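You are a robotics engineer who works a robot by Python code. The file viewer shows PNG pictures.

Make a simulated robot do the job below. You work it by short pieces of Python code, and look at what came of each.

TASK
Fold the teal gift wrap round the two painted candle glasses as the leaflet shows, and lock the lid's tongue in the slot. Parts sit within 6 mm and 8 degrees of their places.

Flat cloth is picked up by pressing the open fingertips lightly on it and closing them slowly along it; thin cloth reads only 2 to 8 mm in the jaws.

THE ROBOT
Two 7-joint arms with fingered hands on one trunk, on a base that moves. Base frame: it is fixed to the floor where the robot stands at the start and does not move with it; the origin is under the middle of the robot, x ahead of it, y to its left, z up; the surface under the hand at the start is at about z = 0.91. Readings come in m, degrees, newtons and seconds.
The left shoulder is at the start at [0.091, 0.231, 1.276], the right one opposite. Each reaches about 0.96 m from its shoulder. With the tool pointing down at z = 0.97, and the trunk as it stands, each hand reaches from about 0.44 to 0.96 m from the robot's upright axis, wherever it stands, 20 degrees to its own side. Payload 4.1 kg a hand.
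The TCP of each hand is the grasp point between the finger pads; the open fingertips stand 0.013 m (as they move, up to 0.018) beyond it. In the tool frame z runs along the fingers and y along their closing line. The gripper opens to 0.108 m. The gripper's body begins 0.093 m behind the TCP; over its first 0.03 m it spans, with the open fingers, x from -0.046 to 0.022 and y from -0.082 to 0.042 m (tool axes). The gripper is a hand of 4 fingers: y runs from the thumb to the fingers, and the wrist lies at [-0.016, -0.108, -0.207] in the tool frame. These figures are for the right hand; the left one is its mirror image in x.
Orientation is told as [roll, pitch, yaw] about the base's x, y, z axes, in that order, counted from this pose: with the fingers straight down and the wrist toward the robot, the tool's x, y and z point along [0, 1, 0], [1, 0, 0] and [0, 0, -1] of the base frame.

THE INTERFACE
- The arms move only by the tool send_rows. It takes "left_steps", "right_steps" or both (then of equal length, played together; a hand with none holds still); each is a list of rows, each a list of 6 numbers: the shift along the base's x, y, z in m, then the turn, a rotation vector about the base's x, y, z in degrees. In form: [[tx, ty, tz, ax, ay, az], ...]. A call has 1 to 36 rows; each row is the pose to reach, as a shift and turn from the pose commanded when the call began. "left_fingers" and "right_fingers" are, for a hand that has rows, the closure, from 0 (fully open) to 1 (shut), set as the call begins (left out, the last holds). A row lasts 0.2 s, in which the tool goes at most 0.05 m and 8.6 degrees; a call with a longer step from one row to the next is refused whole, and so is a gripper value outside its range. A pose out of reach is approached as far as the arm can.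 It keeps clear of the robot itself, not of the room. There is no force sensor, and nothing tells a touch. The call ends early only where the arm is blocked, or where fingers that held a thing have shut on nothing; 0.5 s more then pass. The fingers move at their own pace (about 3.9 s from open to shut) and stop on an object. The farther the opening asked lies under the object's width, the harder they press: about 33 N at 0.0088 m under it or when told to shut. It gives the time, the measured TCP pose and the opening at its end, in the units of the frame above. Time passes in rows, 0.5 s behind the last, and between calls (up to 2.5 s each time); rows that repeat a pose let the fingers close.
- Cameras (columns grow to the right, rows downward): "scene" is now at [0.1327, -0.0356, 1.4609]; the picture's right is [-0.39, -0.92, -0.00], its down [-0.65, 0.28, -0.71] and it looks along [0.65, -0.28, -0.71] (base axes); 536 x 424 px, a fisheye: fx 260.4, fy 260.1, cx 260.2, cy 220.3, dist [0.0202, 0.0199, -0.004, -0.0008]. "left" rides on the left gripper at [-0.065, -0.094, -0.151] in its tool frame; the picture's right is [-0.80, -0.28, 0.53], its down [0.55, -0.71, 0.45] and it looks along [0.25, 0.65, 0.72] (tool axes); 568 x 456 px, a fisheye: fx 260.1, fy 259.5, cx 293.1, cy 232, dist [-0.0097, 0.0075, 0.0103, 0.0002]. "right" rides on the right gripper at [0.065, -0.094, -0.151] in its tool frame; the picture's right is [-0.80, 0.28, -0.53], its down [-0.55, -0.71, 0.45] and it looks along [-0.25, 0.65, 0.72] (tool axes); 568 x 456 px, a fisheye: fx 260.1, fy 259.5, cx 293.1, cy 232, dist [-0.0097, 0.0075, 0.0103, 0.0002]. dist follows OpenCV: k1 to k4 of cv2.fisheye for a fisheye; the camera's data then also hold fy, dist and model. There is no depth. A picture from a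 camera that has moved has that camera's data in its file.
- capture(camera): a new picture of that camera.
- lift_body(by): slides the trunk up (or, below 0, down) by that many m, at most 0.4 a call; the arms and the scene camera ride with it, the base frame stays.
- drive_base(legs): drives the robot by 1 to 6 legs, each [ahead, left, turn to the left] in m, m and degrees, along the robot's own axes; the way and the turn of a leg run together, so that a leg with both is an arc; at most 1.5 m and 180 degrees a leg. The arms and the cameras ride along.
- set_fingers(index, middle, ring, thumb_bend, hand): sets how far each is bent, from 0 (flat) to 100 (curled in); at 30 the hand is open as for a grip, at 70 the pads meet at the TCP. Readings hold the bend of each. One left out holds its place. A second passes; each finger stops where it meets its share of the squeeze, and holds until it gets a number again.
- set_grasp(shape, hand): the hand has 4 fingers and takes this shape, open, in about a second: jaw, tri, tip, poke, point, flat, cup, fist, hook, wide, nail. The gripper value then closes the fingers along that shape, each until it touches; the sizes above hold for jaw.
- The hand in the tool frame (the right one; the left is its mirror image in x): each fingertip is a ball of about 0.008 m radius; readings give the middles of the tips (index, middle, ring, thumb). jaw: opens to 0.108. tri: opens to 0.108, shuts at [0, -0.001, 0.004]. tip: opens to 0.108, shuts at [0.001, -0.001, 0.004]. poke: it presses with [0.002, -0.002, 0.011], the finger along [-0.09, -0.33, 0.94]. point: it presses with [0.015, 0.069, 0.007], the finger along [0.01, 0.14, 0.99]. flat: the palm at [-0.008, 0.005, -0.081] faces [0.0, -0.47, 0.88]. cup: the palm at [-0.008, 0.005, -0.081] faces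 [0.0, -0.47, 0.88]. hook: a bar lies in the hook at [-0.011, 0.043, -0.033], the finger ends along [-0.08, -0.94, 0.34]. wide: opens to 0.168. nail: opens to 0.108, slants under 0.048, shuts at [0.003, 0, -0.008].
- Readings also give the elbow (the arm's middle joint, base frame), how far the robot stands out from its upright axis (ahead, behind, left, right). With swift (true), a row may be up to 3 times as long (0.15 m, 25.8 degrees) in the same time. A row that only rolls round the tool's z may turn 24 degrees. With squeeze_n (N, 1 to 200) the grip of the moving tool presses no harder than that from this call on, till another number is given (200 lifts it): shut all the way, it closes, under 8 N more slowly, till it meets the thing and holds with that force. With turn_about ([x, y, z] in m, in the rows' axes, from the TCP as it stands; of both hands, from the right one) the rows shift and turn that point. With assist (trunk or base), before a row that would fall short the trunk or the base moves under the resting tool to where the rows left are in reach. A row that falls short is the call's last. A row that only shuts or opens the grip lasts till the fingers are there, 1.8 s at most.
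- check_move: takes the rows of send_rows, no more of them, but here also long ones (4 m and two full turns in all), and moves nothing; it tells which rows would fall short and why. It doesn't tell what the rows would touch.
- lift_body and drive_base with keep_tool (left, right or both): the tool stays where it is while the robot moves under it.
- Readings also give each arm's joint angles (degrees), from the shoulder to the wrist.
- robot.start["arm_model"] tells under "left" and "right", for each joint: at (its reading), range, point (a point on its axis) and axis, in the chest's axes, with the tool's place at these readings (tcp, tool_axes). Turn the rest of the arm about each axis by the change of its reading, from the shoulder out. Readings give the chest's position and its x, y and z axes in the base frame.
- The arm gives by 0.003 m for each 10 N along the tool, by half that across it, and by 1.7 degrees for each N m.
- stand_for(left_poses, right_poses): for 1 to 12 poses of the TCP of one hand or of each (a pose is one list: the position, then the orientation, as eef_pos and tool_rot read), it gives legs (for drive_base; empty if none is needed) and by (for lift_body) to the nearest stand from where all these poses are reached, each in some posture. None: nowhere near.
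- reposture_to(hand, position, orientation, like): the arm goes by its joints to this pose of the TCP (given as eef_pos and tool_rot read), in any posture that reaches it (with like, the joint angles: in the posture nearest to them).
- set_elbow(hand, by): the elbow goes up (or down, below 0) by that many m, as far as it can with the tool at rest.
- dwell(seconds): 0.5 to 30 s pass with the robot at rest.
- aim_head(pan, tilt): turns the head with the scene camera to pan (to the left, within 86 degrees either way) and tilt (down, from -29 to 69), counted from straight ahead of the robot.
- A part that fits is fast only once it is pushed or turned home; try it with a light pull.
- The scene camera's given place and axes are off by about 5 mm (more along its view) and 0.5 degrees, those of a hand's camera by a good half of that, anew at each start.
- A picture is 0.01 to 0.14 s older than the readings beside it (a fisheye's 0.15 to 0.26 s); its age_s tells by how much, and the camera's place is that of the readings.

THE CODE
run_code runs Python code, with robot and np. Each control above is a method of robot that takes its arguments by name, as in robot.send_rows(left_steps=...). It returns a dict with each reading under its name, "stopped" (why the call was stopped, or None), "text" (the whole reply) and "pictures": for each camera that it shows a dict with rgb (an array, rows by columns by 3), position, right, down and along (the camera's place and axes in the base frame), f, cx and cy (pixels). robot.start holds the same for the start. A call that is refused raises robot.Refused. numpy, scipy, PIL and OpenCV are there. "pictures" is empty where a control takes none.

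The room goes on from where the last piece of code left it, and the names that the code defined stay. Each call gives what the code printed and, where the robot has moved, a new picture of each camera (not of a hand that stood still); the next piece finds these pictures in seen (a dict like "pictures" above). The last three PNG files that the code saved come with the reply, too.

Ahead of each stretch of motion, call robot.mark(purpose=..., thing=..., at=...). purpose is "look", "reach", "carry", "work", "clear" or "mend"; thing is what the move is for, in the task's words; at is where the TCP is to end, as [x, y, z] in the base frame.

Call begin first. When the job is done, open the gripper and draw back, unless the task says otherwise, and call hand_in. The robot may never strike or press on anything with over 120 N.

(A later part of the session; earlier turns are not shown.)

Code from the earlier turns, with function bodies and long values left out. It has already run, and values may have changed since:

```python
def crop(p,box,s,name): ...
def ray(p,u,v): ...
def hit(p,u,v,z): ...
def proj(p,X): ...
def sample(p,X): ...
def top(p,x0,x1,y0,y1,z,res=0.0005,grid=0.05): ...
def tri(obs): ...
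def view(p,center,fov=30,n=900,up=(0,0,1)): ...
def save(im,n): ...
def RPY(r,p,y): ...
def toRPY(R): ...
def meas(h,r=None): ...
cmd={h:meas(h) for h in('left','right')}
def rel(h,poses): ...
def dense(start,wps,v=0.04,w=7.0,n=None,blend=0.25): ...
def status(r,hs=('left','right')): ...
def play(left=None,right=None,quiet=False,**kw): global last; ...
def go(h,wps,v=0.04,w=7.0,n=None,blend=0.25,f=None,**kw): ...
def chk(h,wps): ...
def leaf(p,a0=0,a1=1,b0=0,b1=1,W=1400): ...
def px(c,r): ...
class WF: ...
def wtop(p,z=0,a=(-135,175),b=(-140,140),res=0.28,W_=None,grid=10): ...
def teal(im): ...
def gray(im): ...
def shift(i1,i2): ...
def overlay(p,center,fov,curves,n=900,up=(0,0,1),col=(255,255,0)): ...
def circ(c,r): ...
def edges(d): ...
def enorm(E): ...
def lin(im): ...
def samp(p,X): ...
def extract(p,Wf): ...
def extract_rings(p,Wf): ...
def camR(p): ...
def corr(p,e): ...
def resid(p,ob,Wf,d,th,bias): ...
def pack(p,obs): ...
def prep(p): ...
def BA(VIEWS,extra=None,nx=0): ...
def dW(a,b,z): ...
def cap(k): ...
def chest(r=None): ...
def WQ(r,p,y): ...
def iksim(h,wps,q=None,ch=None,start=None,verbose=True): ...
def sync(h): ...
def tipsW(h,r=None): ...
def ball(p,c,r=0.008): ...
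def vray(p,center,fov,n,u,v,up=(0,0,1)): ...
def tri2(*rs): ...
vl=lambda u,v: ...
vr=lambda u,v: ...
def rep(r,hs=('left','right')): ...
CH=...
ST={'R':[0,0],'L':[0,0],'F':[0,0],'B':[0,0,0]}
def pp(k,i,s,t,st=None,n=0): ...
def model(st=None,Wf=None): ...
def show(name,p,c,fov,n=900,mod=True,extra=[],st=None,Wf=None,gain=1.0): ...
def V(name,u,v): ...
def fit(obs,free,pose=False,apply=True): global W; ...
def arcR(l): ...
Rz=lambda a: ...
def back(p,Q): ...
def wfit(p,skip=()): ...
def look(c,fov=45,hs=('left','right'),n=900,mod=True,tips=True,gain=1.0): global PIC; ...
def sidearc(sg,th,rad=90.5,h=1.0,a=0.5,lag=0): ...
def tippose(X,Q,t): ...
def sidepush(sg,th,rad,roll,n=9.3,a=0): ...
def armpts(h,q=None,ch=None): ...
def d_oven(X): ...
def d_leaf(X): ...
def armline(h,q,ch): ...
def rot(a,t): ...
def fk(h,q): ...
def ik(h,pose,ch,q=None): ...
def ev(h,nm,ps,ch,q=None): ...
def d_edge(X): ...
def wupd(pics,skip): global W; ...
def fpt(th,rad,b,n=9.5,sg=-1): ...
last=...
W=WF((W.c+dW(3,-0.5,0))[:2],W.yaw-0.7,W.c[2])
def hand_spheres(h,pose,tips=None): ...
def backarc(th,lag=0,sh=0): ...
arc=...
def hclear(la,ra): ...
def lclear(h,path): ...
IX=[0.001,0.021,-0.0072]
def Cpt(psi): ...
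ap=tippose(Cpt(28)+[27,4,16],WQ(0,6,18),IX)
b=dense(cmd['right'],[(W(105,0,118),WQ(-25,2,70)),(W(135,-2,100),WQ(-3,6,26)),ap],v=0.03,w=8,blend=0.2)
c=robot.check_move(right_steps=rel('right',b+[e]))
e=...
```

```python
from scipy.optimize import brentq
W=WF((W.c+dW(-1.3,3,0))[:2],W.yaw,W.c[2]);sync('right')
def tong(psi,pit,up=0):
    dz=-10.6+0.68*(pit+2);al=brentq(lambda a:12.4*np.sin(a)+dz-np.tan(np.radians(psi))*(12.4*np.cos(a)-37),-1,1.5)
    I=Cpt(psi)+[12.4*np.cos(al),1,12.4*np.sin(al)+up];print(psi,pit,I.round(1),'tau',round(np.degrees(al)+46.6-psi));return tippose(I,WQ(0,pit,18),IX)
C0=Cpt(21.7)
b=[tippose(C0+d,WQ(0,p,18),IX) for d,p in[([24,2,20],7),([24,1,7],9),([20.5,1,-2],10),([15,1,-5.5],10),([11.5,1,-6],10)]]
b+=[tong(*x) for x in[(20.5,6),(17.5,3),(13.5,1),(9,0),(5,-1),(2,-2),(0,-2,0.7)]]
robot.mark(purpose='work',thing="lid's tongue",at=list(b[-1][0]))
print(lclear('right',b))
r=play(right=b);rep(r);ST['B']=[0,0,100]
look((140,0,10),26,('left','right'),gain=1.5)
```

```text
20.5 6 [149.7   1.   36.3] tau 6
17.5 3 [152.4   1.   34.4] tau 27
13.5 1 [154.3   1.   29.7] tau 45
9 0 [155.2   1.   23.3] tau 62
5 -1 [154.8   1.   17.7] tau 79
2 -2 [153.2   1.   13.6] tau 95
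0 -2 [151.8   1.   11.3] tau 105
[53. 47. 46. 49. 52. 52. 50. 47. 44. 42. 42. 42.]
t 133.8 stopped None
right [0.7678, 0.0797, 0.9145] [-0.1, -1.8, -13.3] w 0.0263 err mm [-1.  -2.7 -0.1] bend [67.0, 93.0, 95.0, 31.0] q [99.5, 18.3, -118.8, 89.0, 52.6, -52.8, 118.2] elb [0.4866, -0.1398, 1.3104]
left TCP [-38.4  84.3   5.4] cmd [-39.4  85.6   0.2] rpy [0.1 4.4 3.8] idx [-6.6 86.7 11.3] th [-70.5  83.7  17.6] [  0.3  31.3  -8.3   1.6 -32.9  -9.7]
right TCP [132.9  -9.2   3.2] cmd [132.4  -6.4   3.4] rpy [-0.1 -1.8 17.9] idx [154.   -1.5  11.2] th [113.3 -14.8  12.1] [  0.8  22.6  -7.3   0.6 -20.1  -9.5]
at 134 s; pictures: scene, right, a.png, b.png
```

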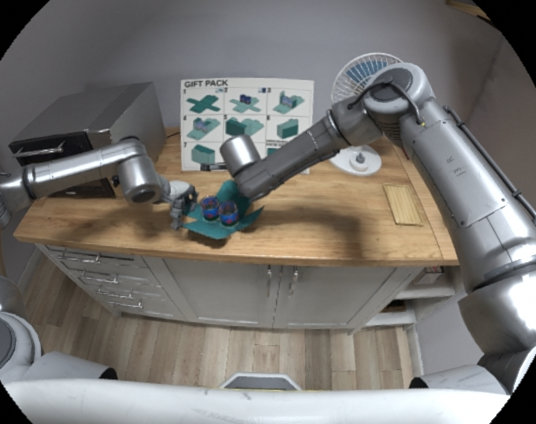

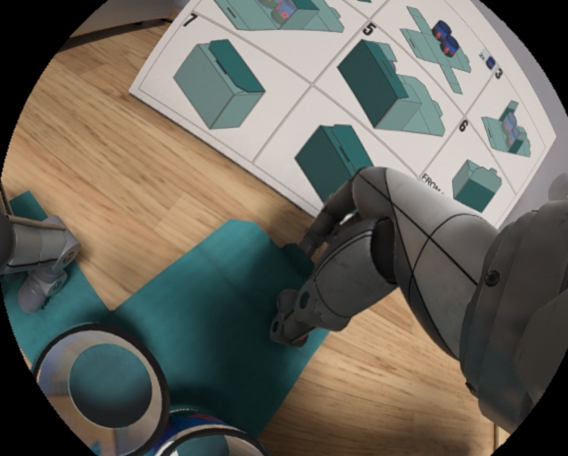

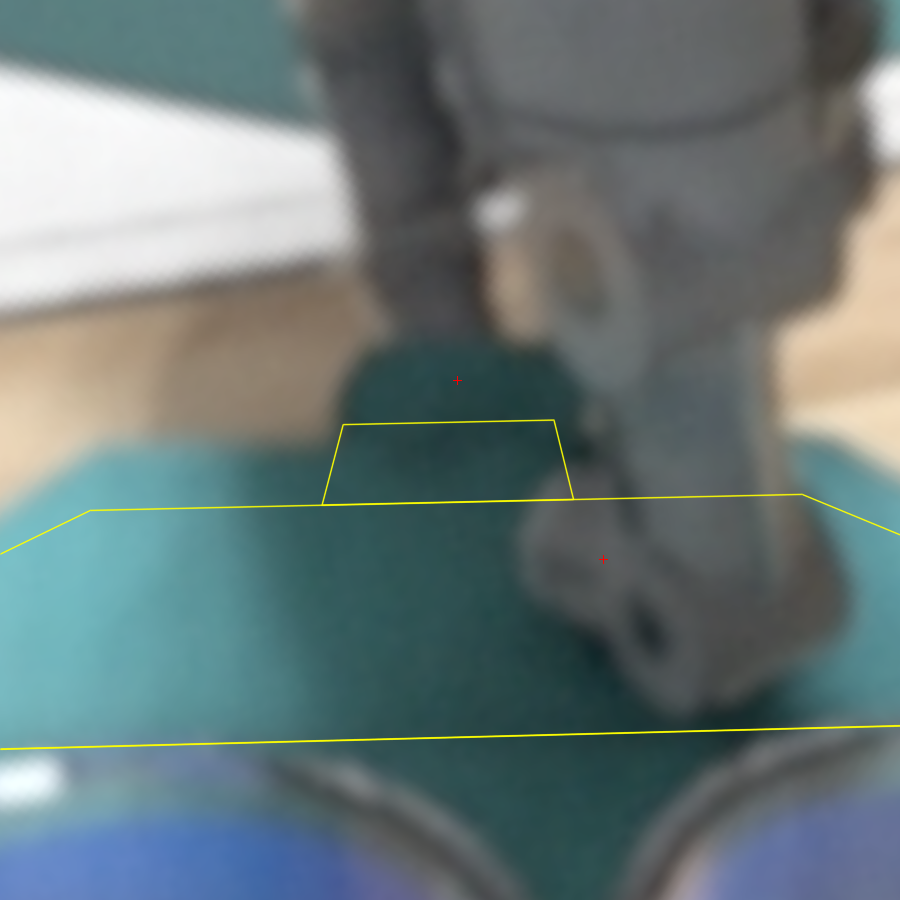

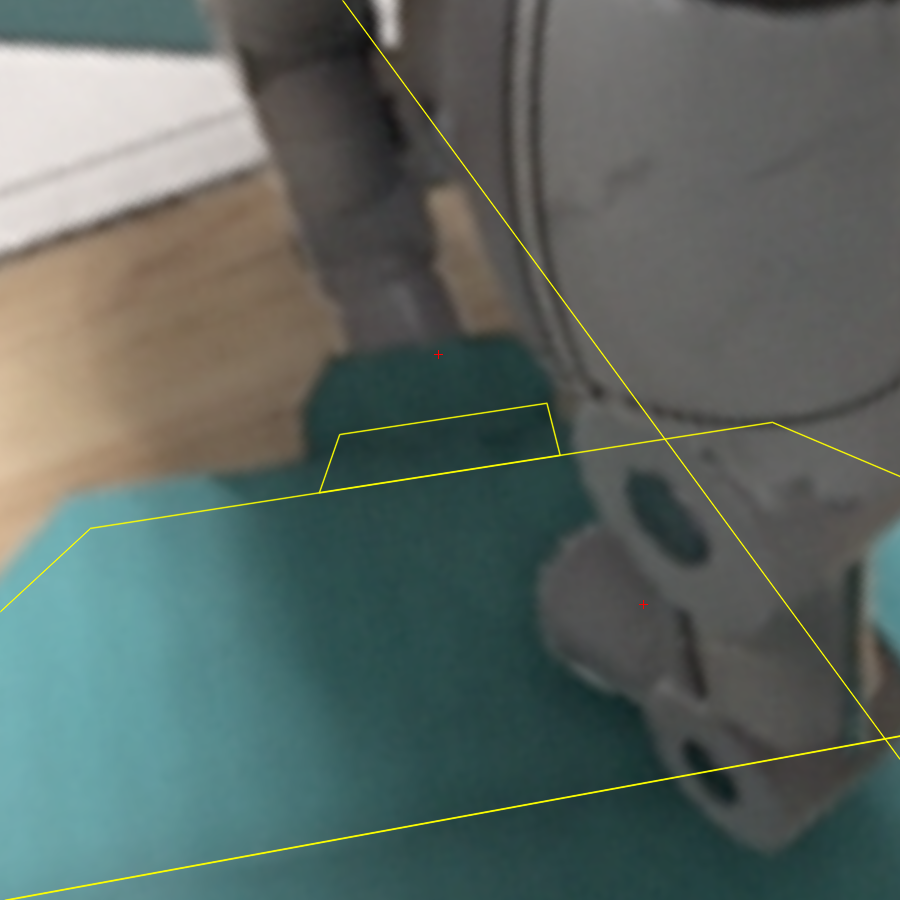

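```python
IX2=[0.0015,0.016,-0.0072]
b=[tippose((a_,3,z),WQ(0,p,18),IX2) for a_,z,p in[(147.5,11.2,-4),(147,12.2,-6),(146,13.8,-8.5),(144.5,15,-10.5)]]
print([W.inv(p+Q@[0.0005,-0.016,-0.009]).round(1) for p,Q in b],hclear([cmd['left']],b))
r=play(right=b,right_fingers=0.85,squeeze_n=15);rep(r);ST['B']=[0,0,110]
look((140,0,10),26,('left','right'),gain=1.7)
```

```text
[array([117.3,  -7.9,  10.8]), array([116.9,  -7.8,  10.6]), array([116. ,  -7.8,  10.9]), array([114.6,  -7.8,  10.9])] [49. 45. 41. 38.]
t 136.1 stopped None
right [0.7695, 0.084, 0.9167] [0.3, -10.2, -13.5] w 0.008 err mm [-0.1 -1.9  0.4] bend [73.0, 98.0, 100.0, 31.0] q [98.0, 18.0, -119.8, 91.9, 40.3, -59.0, 127.7] elb [0.484, -0.1423, 1.3001]
left TCP [-38.5  84.4   5.6] cmd [-39.4  85.6   0.2] rpy [0.1 4.4 3.8] idx [-7.2 86.9 10. ] th [-70.6  83.9  17.8] [  0.4  31.   -6.8   1.6 -32.9  -9.7]
right TCP [132.2  -4.6   5.4] cmd [131.2  -2.9   5. ] rpy [  0.3 -10.2  17.7] idx [141.1   1.5  15.7] th [123.1  -4.3  15.1] [  3.1  12.   -8.3   3.1  -6.7 -11. ]
at 136 s; pictures: scene, right, a.png, b.png
```

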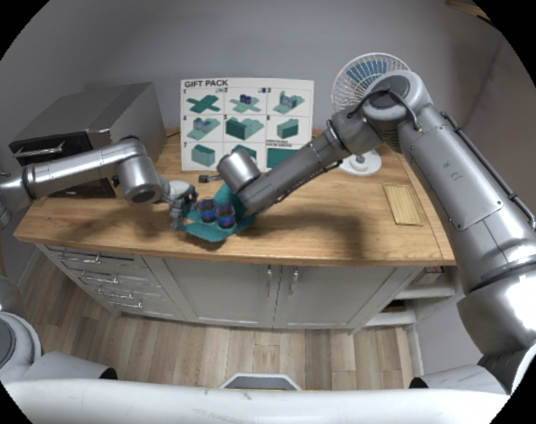

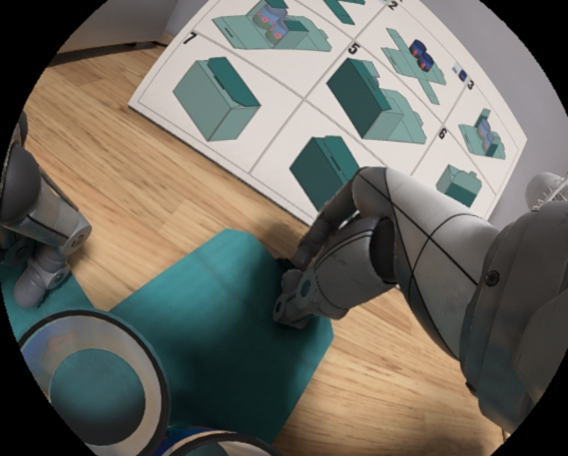

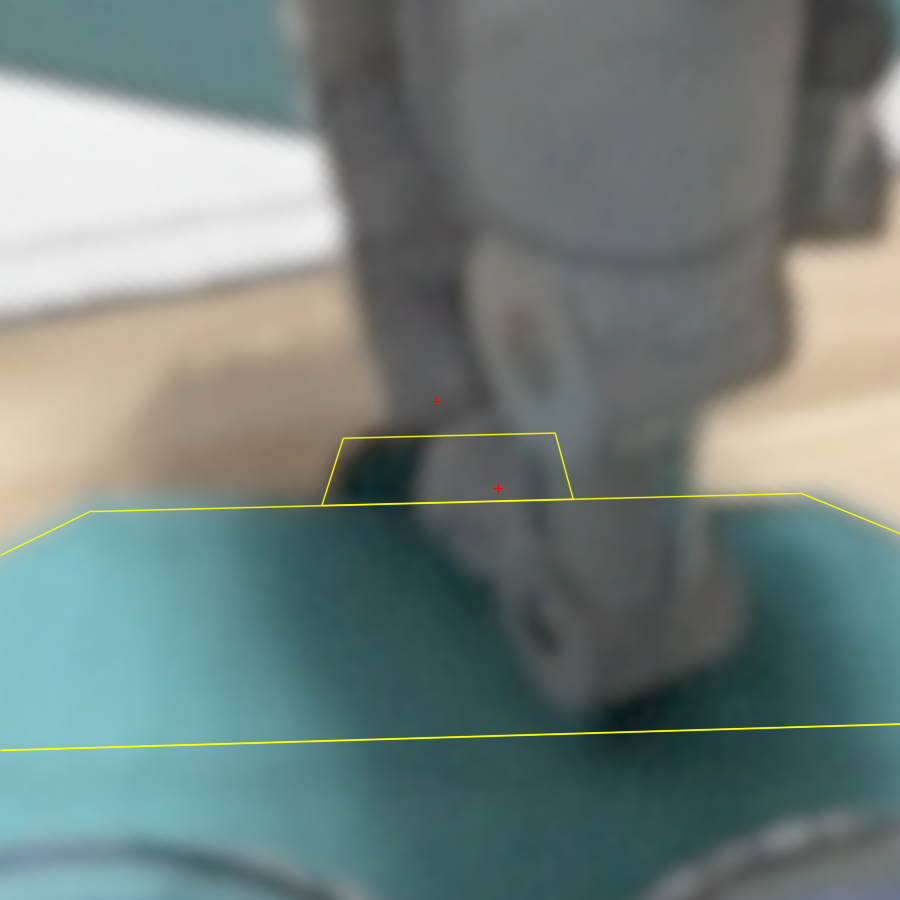

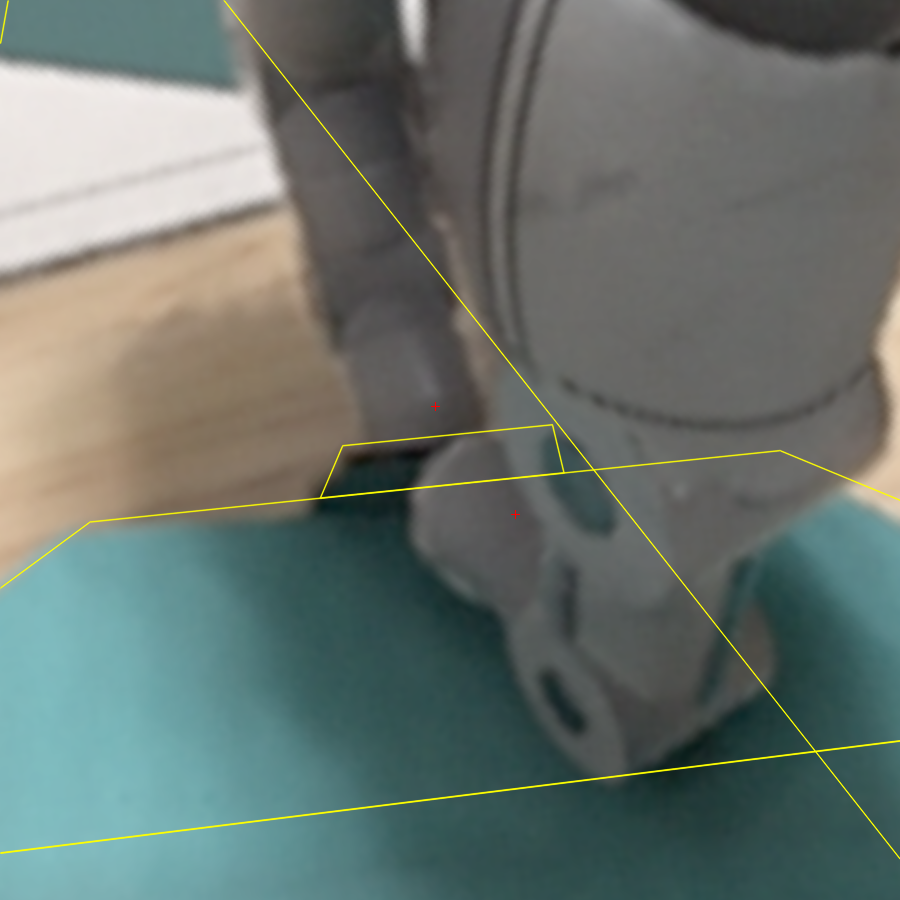

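```python
show('a',PIC['left'],(10,0,10),75,gain=1.3);show('b',PIC['right'],(90,10,0),65,gain=1.5);PIC['scene']=cap('scene');show('c',PIC['scene'],(10,0,10),30,gain=1.3)
```

```text
at 136 s; pictures: a.png, b.png, c.png
```

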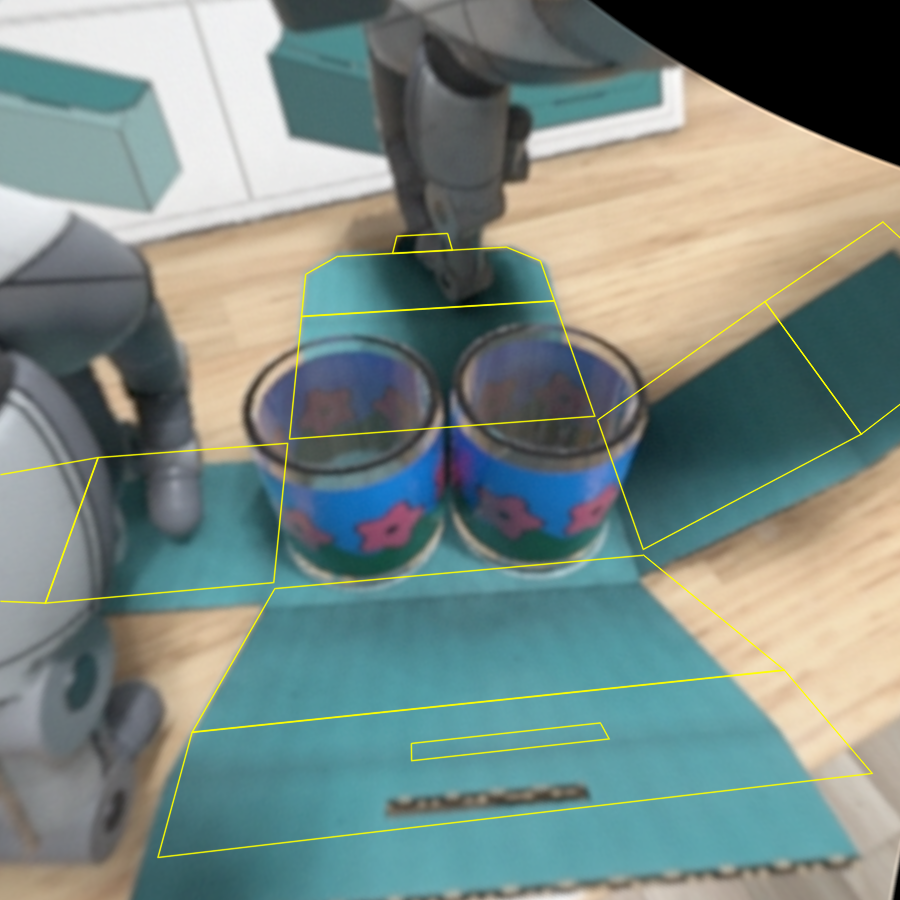

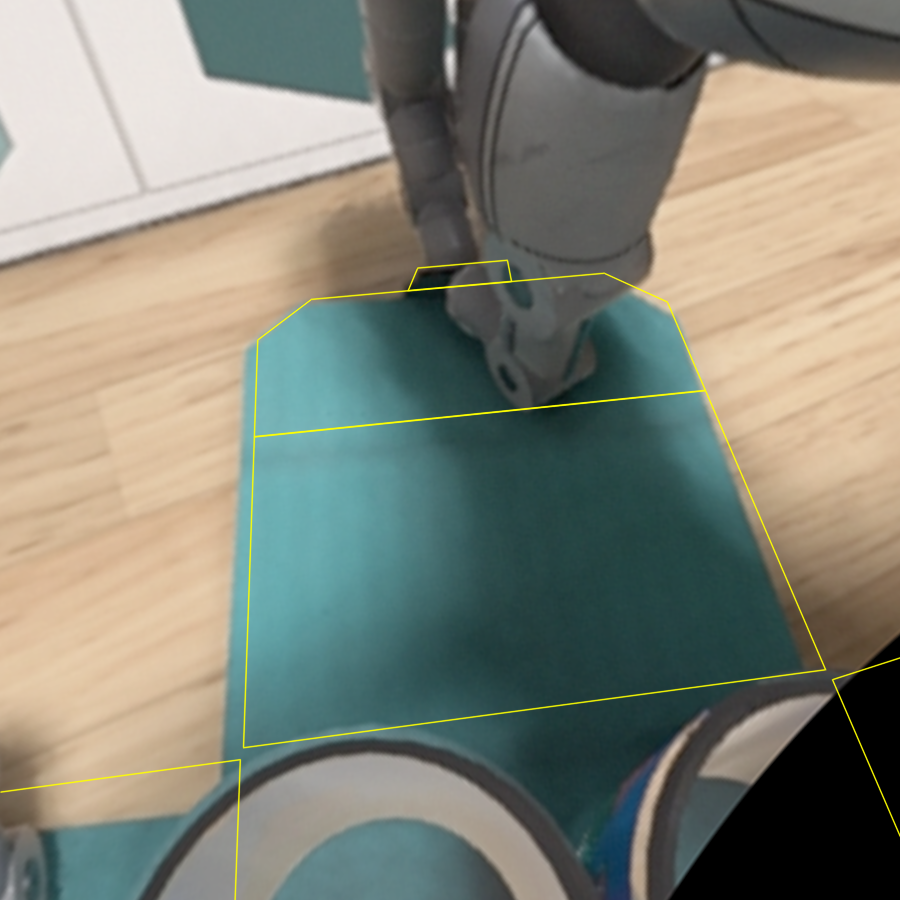

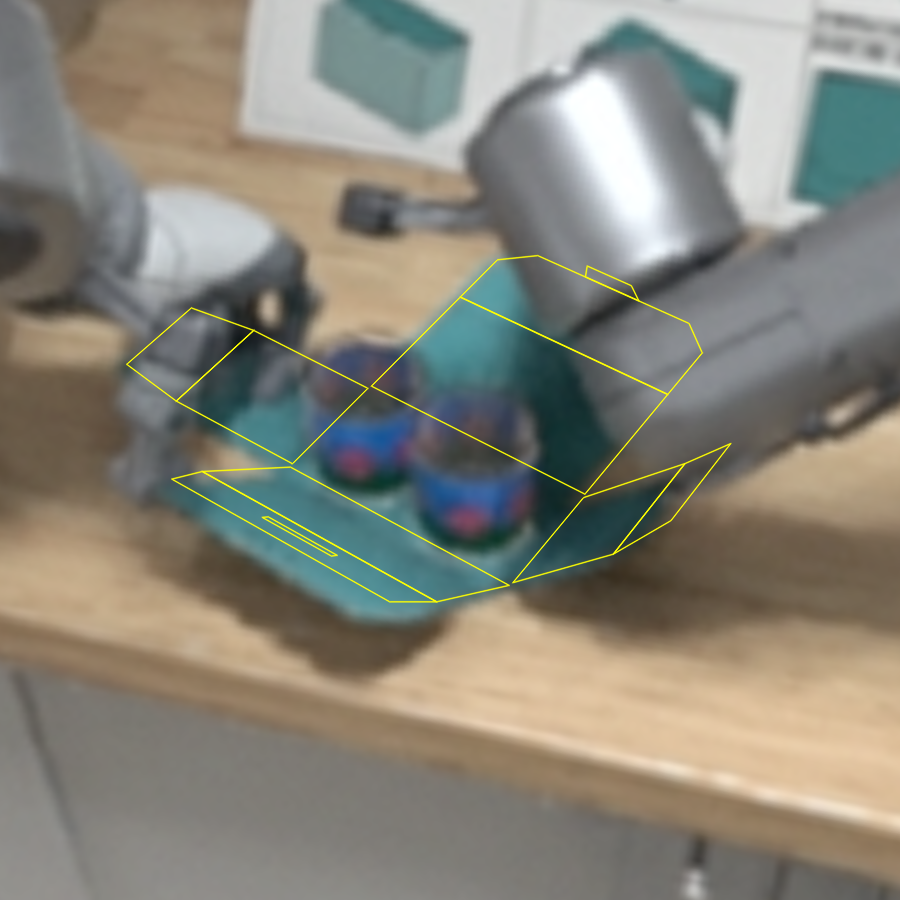

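```python
fit([(('L',0,-.5,-28),V('a',263,606)),(('R',0,-.5,-28),V('a',638,578)),(('B',1,0,56),V('b',242,462)),(('B',1,0,-56),V('b',706,428))],[],True)
print('C in TCP frame',W.inv(tipsW('right')).round(1))
sync('right');pl=cmd['left']
cmd['left']=(meas('left')[0]+[0,0,-0.0012],pl[1])
a=[(cmd['left'][0]+[0,0,-0.0055],pl[1])]
I0=W.inv(cmd['right'][0]+cmd['right'][1]@IX);print(I0)
b=[cmd['right']]+[tippose((a_,I0[1],z),WQ(0,p,19),IX) for a_,z,p in[(I0[0]-1,16.5,-9.5),(I0[0]-4,16,-9),(153,16,-9.5),(149.5,16.7,-11),(146.5,17.7,-12.5)]]
print([W.inv(p+Q@[0.0005,-0.0205,-0.009]).round(1) for p,Q in b],hclear(a,b))
r=play(left=a,right=b,right_fingers=0.76);rep(r);ST['B']=[0,0,115]
look((140,0,10),26,('left','right'),gain=1.7)
```

```text
[-8.3  3.5 -0.8] res [1.4 0.4 0.5 2.1]
C in TCP frame [[149.4  -0.1  15.7]
 [129.  -20.8  63.5]
 [131.8 -38.7  69.3]
 [131.5  -6.1  15.1]]
[158.6478   0.7857  16.245 ]
[array([119.8, -12.7,  10.7]), array([118.8, -13.1,  11.4]), array([115.8, -13.1,  11.3]), array([114.2, -13.1,  10.9]), array([110.8, -13.1,  10.5]), array([108. , -13. ,  10.5])] [40. 40. 39. 37. 34. 31.]
t 137.6 stopped None
left [0.67, 0.2477, 0.9146] [0.1, 3.7, -27.4] w 0.0478 err mm [ 0.3 -0.9  4.4] bend [58.0, 93.0, 95.0, 31.0] q [60.9, 67.8, -70.3, 110.1, -123.7, 54.5, -130.5] elb [0.4869, 0.6065, 1.2279]
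right [0.759, 0.0916, 0.9178] [-0.2, -12.7, -12.9] w 0.0257 err mm [-0.6  1.5  0.4] bend [68.0, 93.0, 95.0, 29.0] q [98.4, 17.2, -120.8, 94.1, 37.5, -61.9, 130.8] elb [0.486, -0.1374, 1.3015]
left TCP [-30.5  79.9   3.3] cmd [-31.3  80.5  -1.1] rpy [0.1 3.7 4.6] idx [ 0.7 82.5  9.3] th [-62.8  78.9  15.1] [  0.1  30.9  -8.    1.6 -32.9  -9.7]
right TCP [127.6  -5.4   6.5] cmd [128.9  -6.3   6.1] rpy [ -0.2 -12.7  19.1] idx [145.7   2.3  18. ] th [106.4 -13.1  10.5] [  1.3  21.6  -6.9  -0.4 -21.2  -8.8]
at 138 s; pictures: scene, right, a.png, b.png
```

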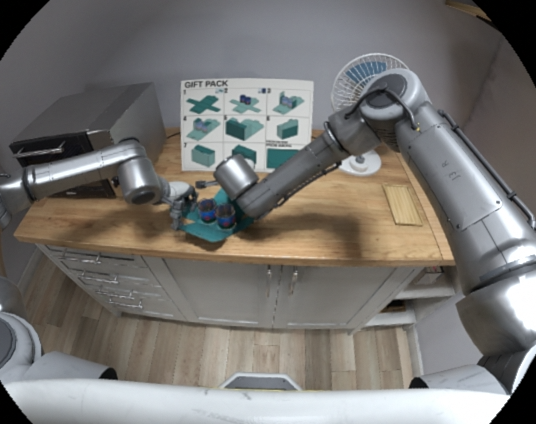

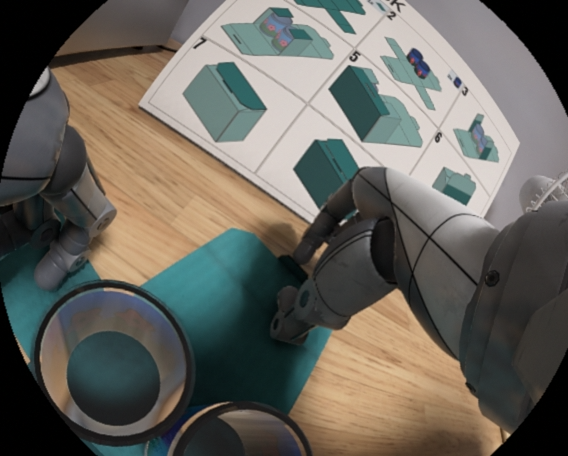

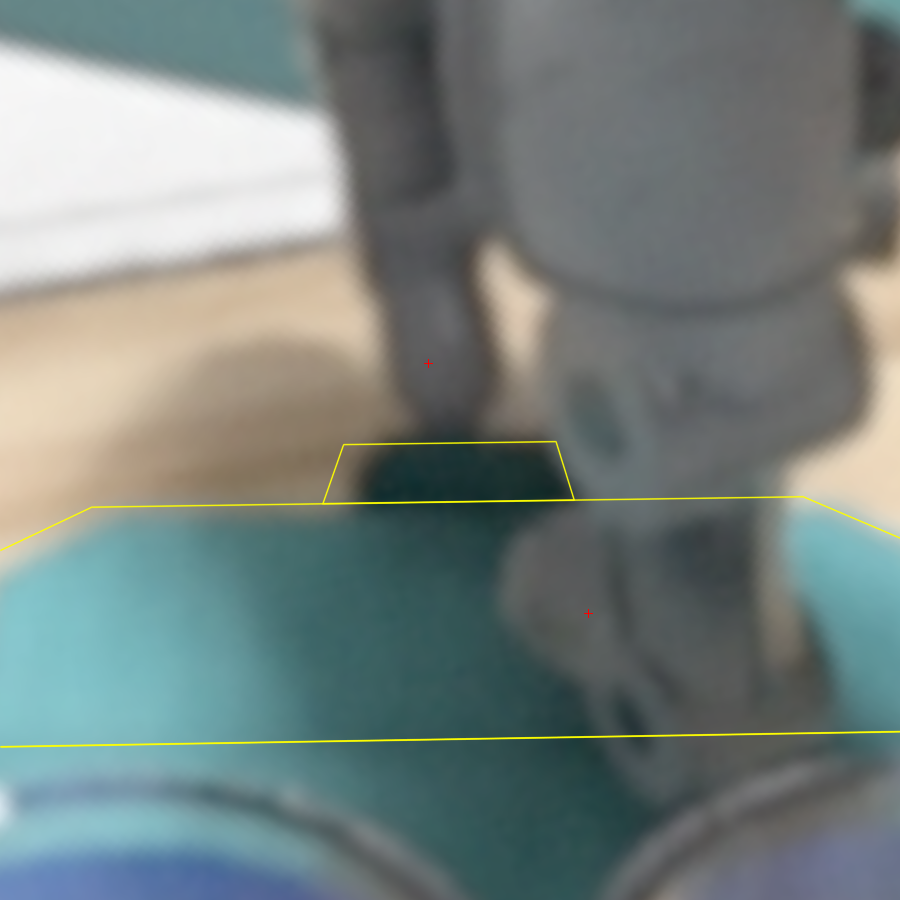

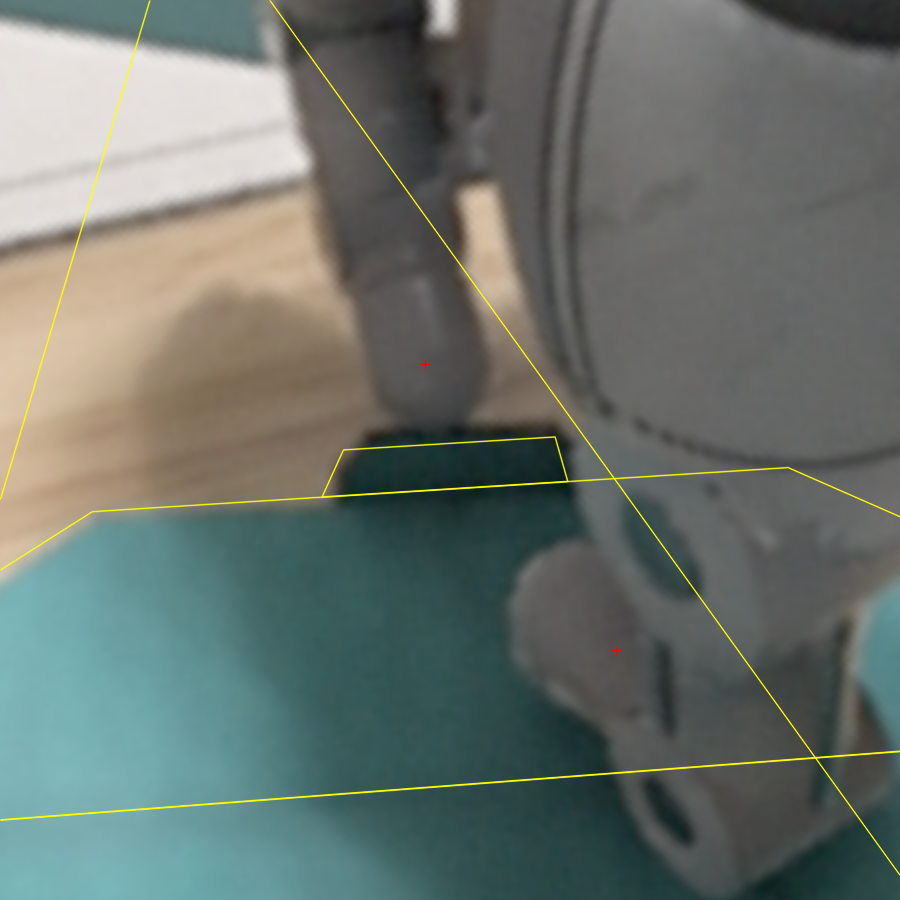

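```python
old=dict(PIC)
a=[(cmd['left'][0]+[0,0,-0.002],cmd['left'][1])]
b=[tippose((a_,I0[1],z),WQ(0,p,19),IX) for a_,z,p in[(145.5,18.5,-13),(143.5,19,-13),(141.5,18.8,-12.8),(140,18.3,-12.3)]]
r=play(left=a,right=b);rep(r);ST['B']=[0,0,130]
look((135,0,10),26,('left','right'),gain=1.7)
save(np.hstack([view(p,W(20,0,10),65,700) for p in(old['left'],PIC['left'])]),'c.png')
```

```text
t 138.9 stopped None
left [0.6711, 0.2478, 0.9156] [0.0, 3.6, -27.4] w 0.047 err mm [ 1.4 -0.8  7.4] bend [59.0, 93.0, 95.0, 31.0] q [60.8, 67.8, -70.2, 110.0, -124.0, 54.3, -130.4] elb [0.4869, 0.6065, 1.2279]
right [0.7532, 0.0939, 0.9174] [-0.2, -12.6, -12.9] w 0.0243 err mm [-0.8  0.3 -0.7] bend [68.0, 93.0, 95.0, 29.0] q [98.5, 17.1, -120.5, 94.9, 37.5, -62.8, 131.1] elb [0.4879, -0.1346, 1.3029]
left TCP [-29.6  80.6   4.3] cmd [-31.3  80.5  -3.1] rpy [0.  3.6 4.6] idx [ 1.2 83.3 10.2] th [-61.9  79.6  16.1] [  0.3  30.5  -7.8   1.6 -32.9  -9.7]
right TCP [121.5  -6.5   6.1] cmd [122.4  -6.3   6.8] rpy [ -0.2 -12.6  19.1] idx [139.1   1.7  18. ] th [100.2 -14.2  10.1] [  2.   21.5  -7.4  -0.4 -21.2  -8.8]
at 139 s; pictures: scene, right, a.png, b.png, c.png
```

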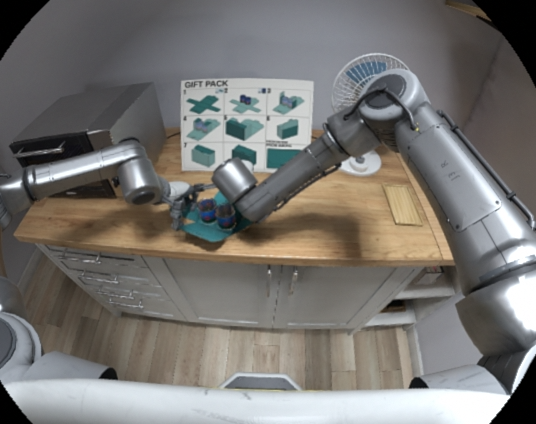

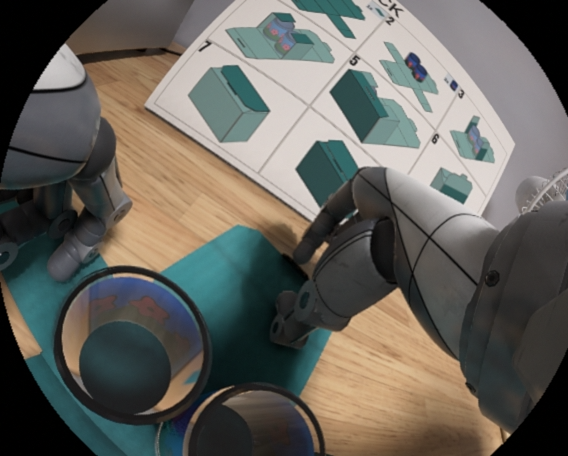

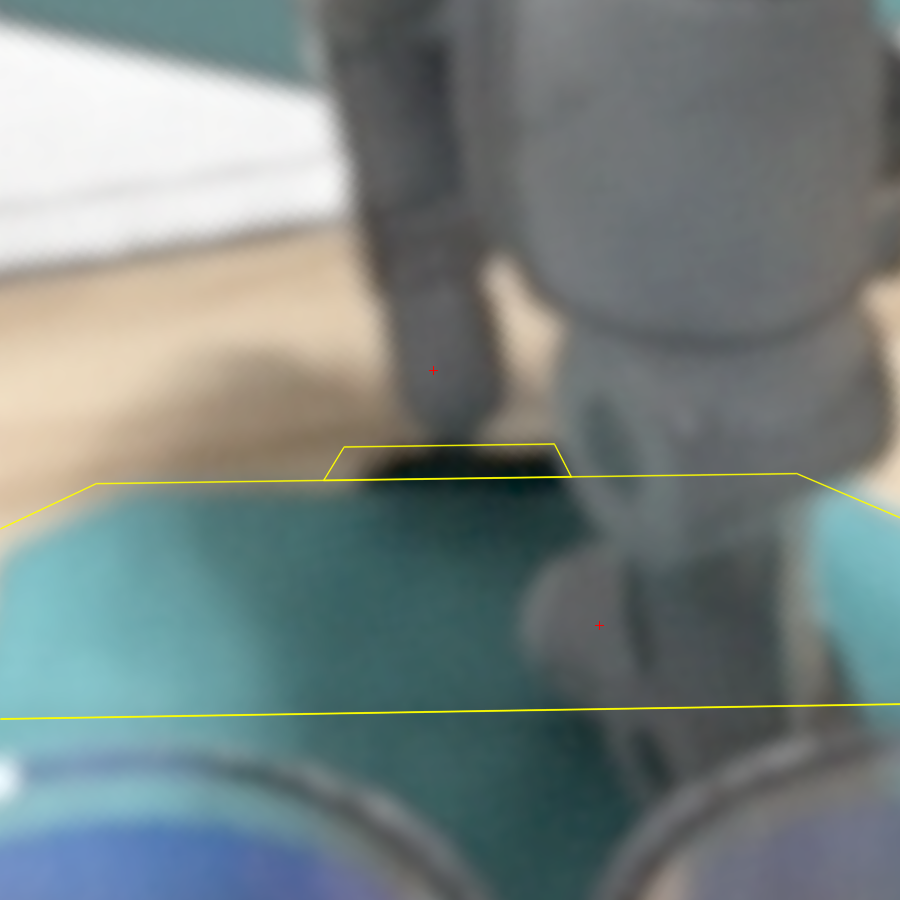

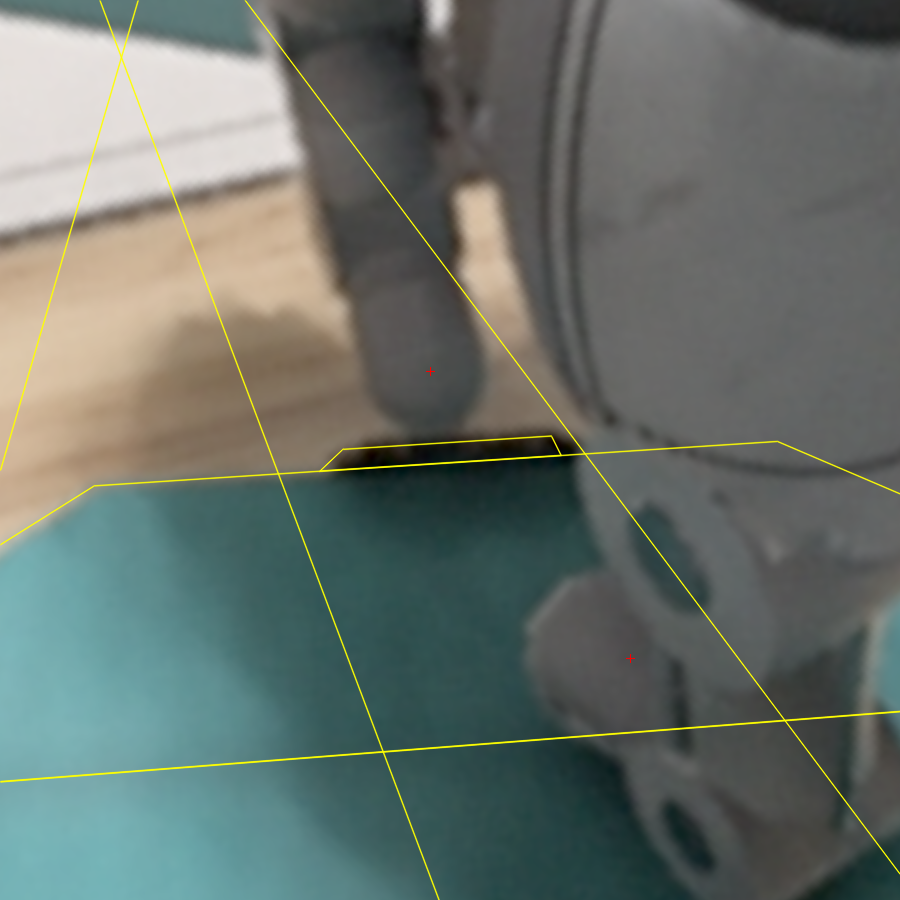

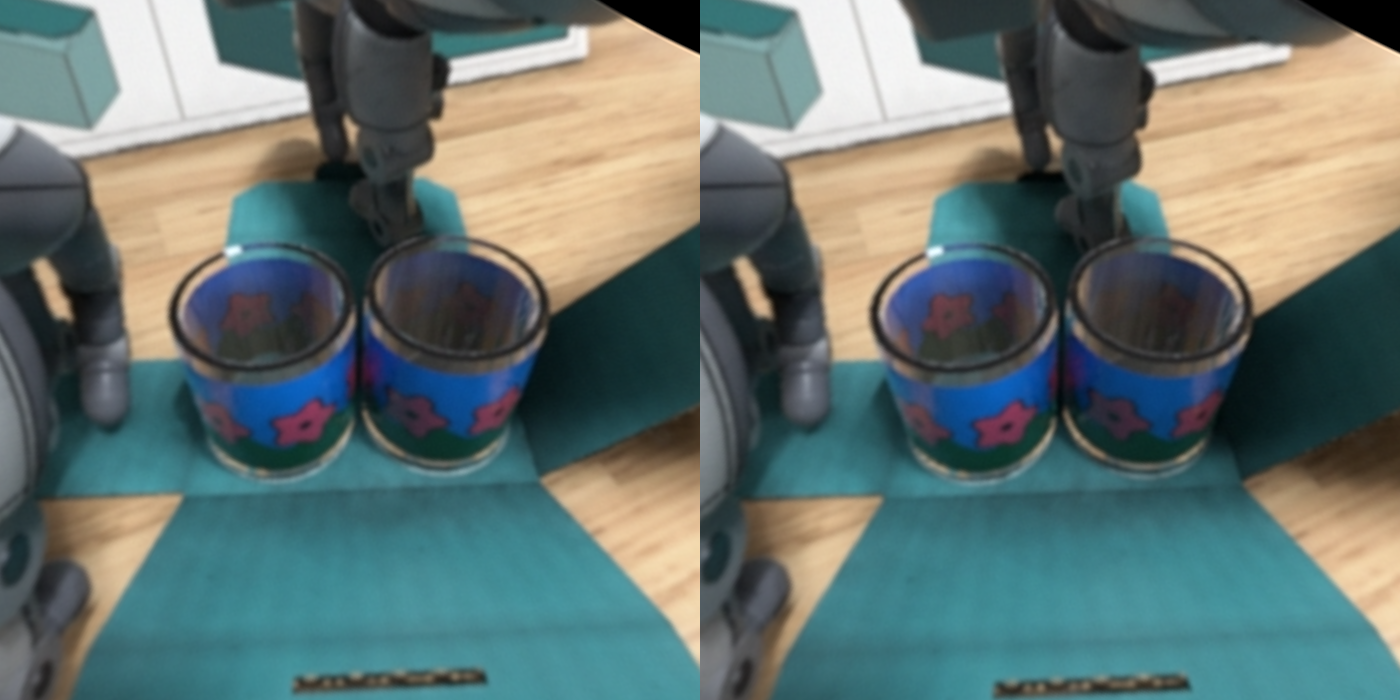

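```python
b=[tippose((a_,I0[1],z),WQ(0,p,19),IX) for a_,z,p in[(139,17.2,-10.8),(138.2,15.8,-9)]]
r=play(right=b);rep(r,['right'])
pm=cap('right');ST['B']=[0,0,140];show('c',pm,(135,0,10),26,gain=1.7)
robot.mark(purpose='clear',thing="lid's tongue",at=list(W(150,-40,85)))
b=[tippose((a_,I0[1],z),WQ(0,p,19),IX) for a_,z,p in[(141,19,-9),(148,25,-8),(154,38,-6)]]
b+=dense(b[-1],[(W(140,-15,66),WQ(0,-3,35)),(W(150,-50,80),WQ(0,0,65))],v=0.022,w=8,blend=0.2)
print(lclear('right',b))
r=play(right=b);rep(r);ST['B']=[20,0,90]
look((135,0,40),30,('left','right'),gain=1.5)
```

```text
t 140.3 stopped None
right [0.7518, 0.0953, 0.9171] [0.0, -9.2, -12.5] w 0.0249 err mm [-0.1  0.6  0.4] bend [70.0, 93.0, 95.0, 29.0] q [98.6, 17.7, -119.5, 94.4, 40.9, -60.0, 128.1] elb [0.4891, -0.1412, 1.3068]
right TCP [119.6  -6.1   5.8] cmd [120.   -6.5   5.4] rpy [ 0.  -9.2 19.5] idx [136.    2.   16.6] th [ 98.6 -13.9  11.1] [  2.1  19.7  -7.7  -0.4 -21.2  -8.8]
[65. 61. 61. 63. 67. 73. 78. 79. 79. 80. 81.]
t 143.0 stopped None
right [0.7537, 0.0435, 0.992] [0.0, -0.2, 33.4] w 0.0249 err mm [-0.7  1.6  0.7] bend [70.0, 93.0, 95.0, 29.0] q [109.7, 31.6, -129.1, 95.1, 53.1, -10.9, 79.2] elb [0.4544, -0.2066, 1.3991]
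left TCP [-30.2  80.2   4.2] cmd [-31.3  80.5  -3.1] rpy [0.  3.6 4.6] idx [ 1.2 82.6  9. ] th [-62.5  79.2  16. ] [ -0.1  31.2  -6.7   1.6 -32.9  -9.7]
right TCP [148.6 -49.   80.7] cmd [150. -50.  80.] rpy [ 0.  -0.2 65.4] idx [154.9 -30.2  88.5] th [140.1 -68.5  89.5] [  2.1  19.7  -7.7  -0.4 -21.2  -8.8]
at 143 s; pictures: scene, right, c.png, a.png, b.png
```

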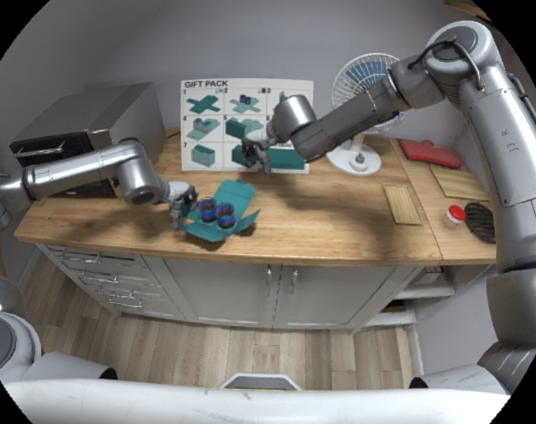

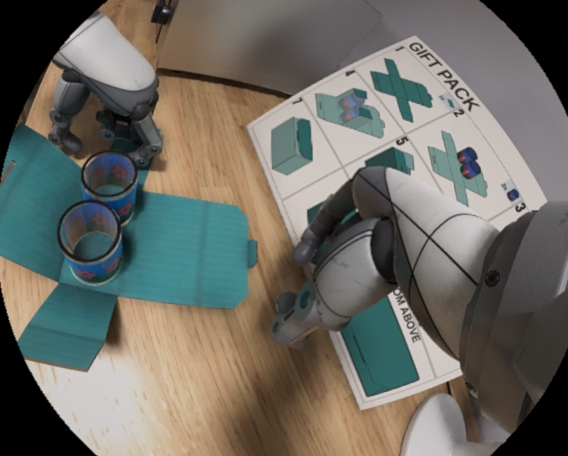

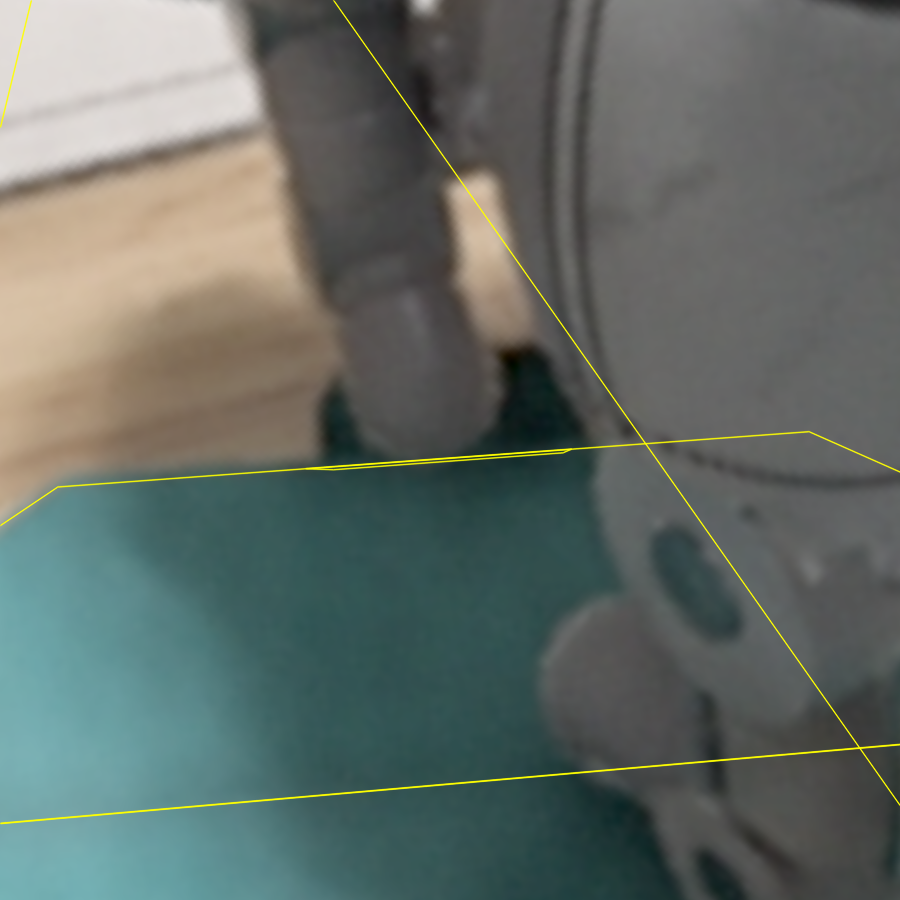

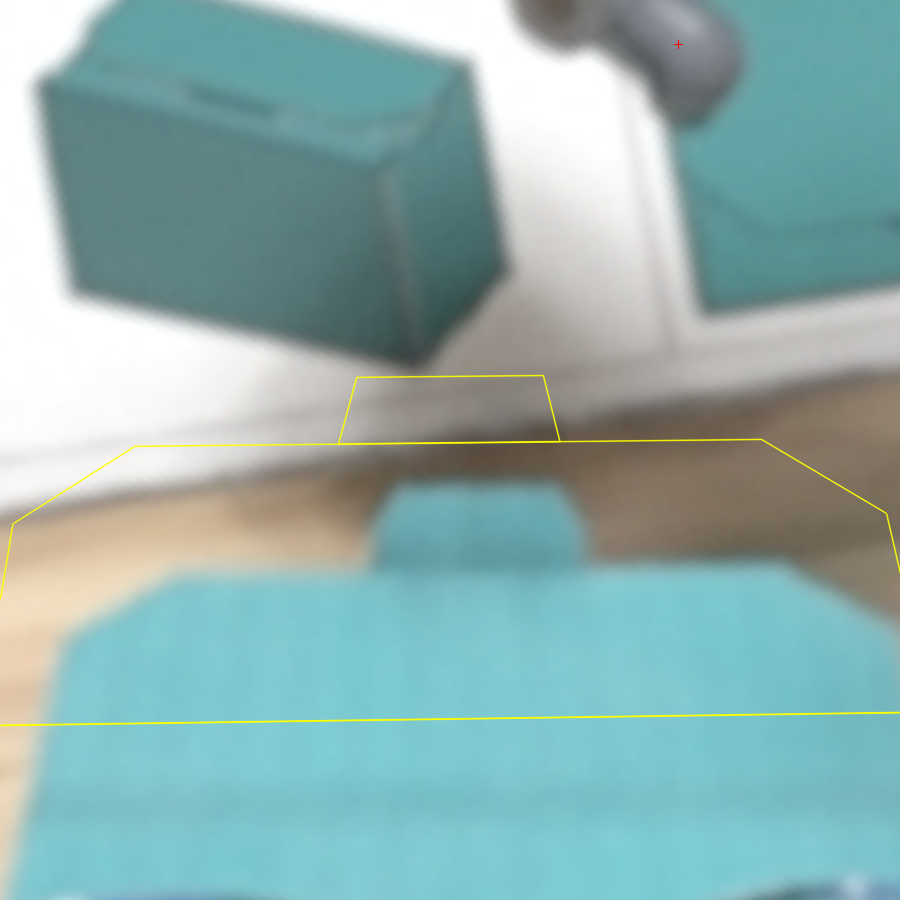

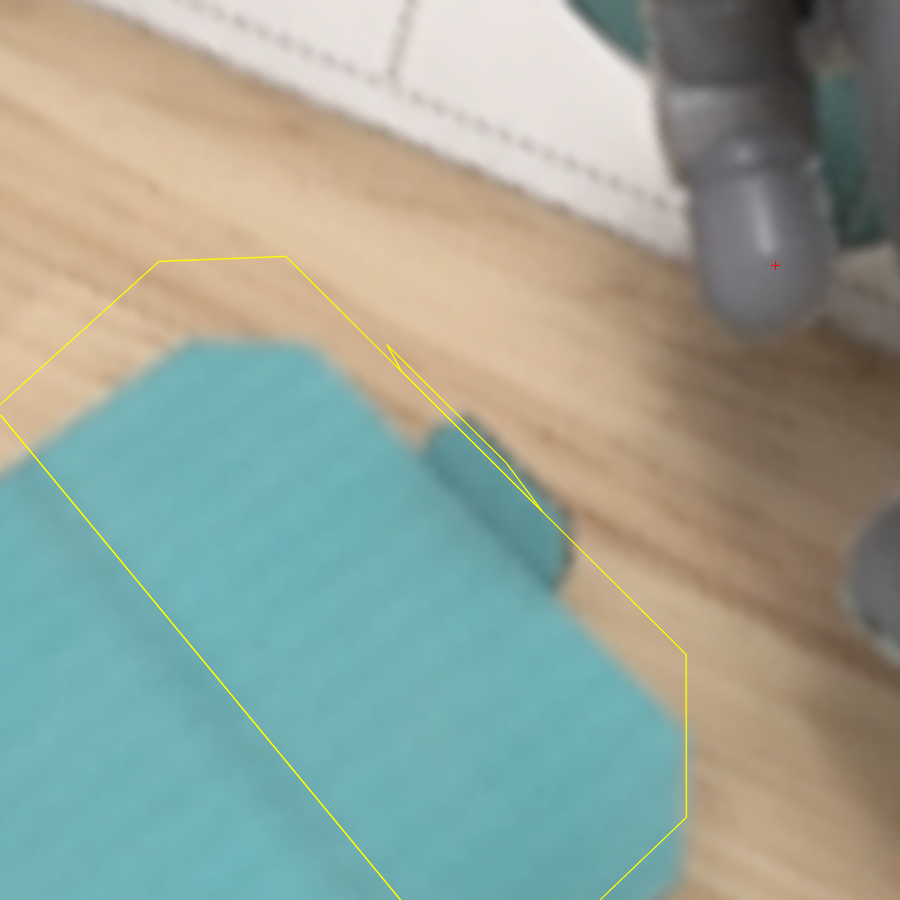

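```python
import inspect
ST['B']=[10,0,65]
look((140,-3,22),25,hs=('left','right','scene'),mod=False,gain=1.3)
print(CH)
rep(last)
```

```text
{'R': ((0, -1), 56.5, [65.5, 33.6]), 'L': ((0, 1), 56.5, [65.5, 33.6]), 'F': ((-1, 0), 29.3, [68, 28.3]), 'B': ((1, 0), 29.3, [70.7, 45.4, 12.2])}
left TCP [-30.2  80.2   4.2] cmd [-31.3  80.5  -3.1] rpy [0.  3.6 4.6] idx [ 1.2 82.6  9. ] th [-62.5  79.2  16. ] [ -0.1  31.2  -6.7   1.6 -32.9  -9.7]
right TCP [148.6 -49.   80.7] cmd [150. -50.  80.] rpy [ 0.  -0.2 65.4] idx [154.9 -30.2  88.5] th [140.1 -68.5  89.5] [  2.1  19.7  -7.7  -0.4 -21.2  -8.8]
at 143 s; pictures: a.png, b.png, c.png
```

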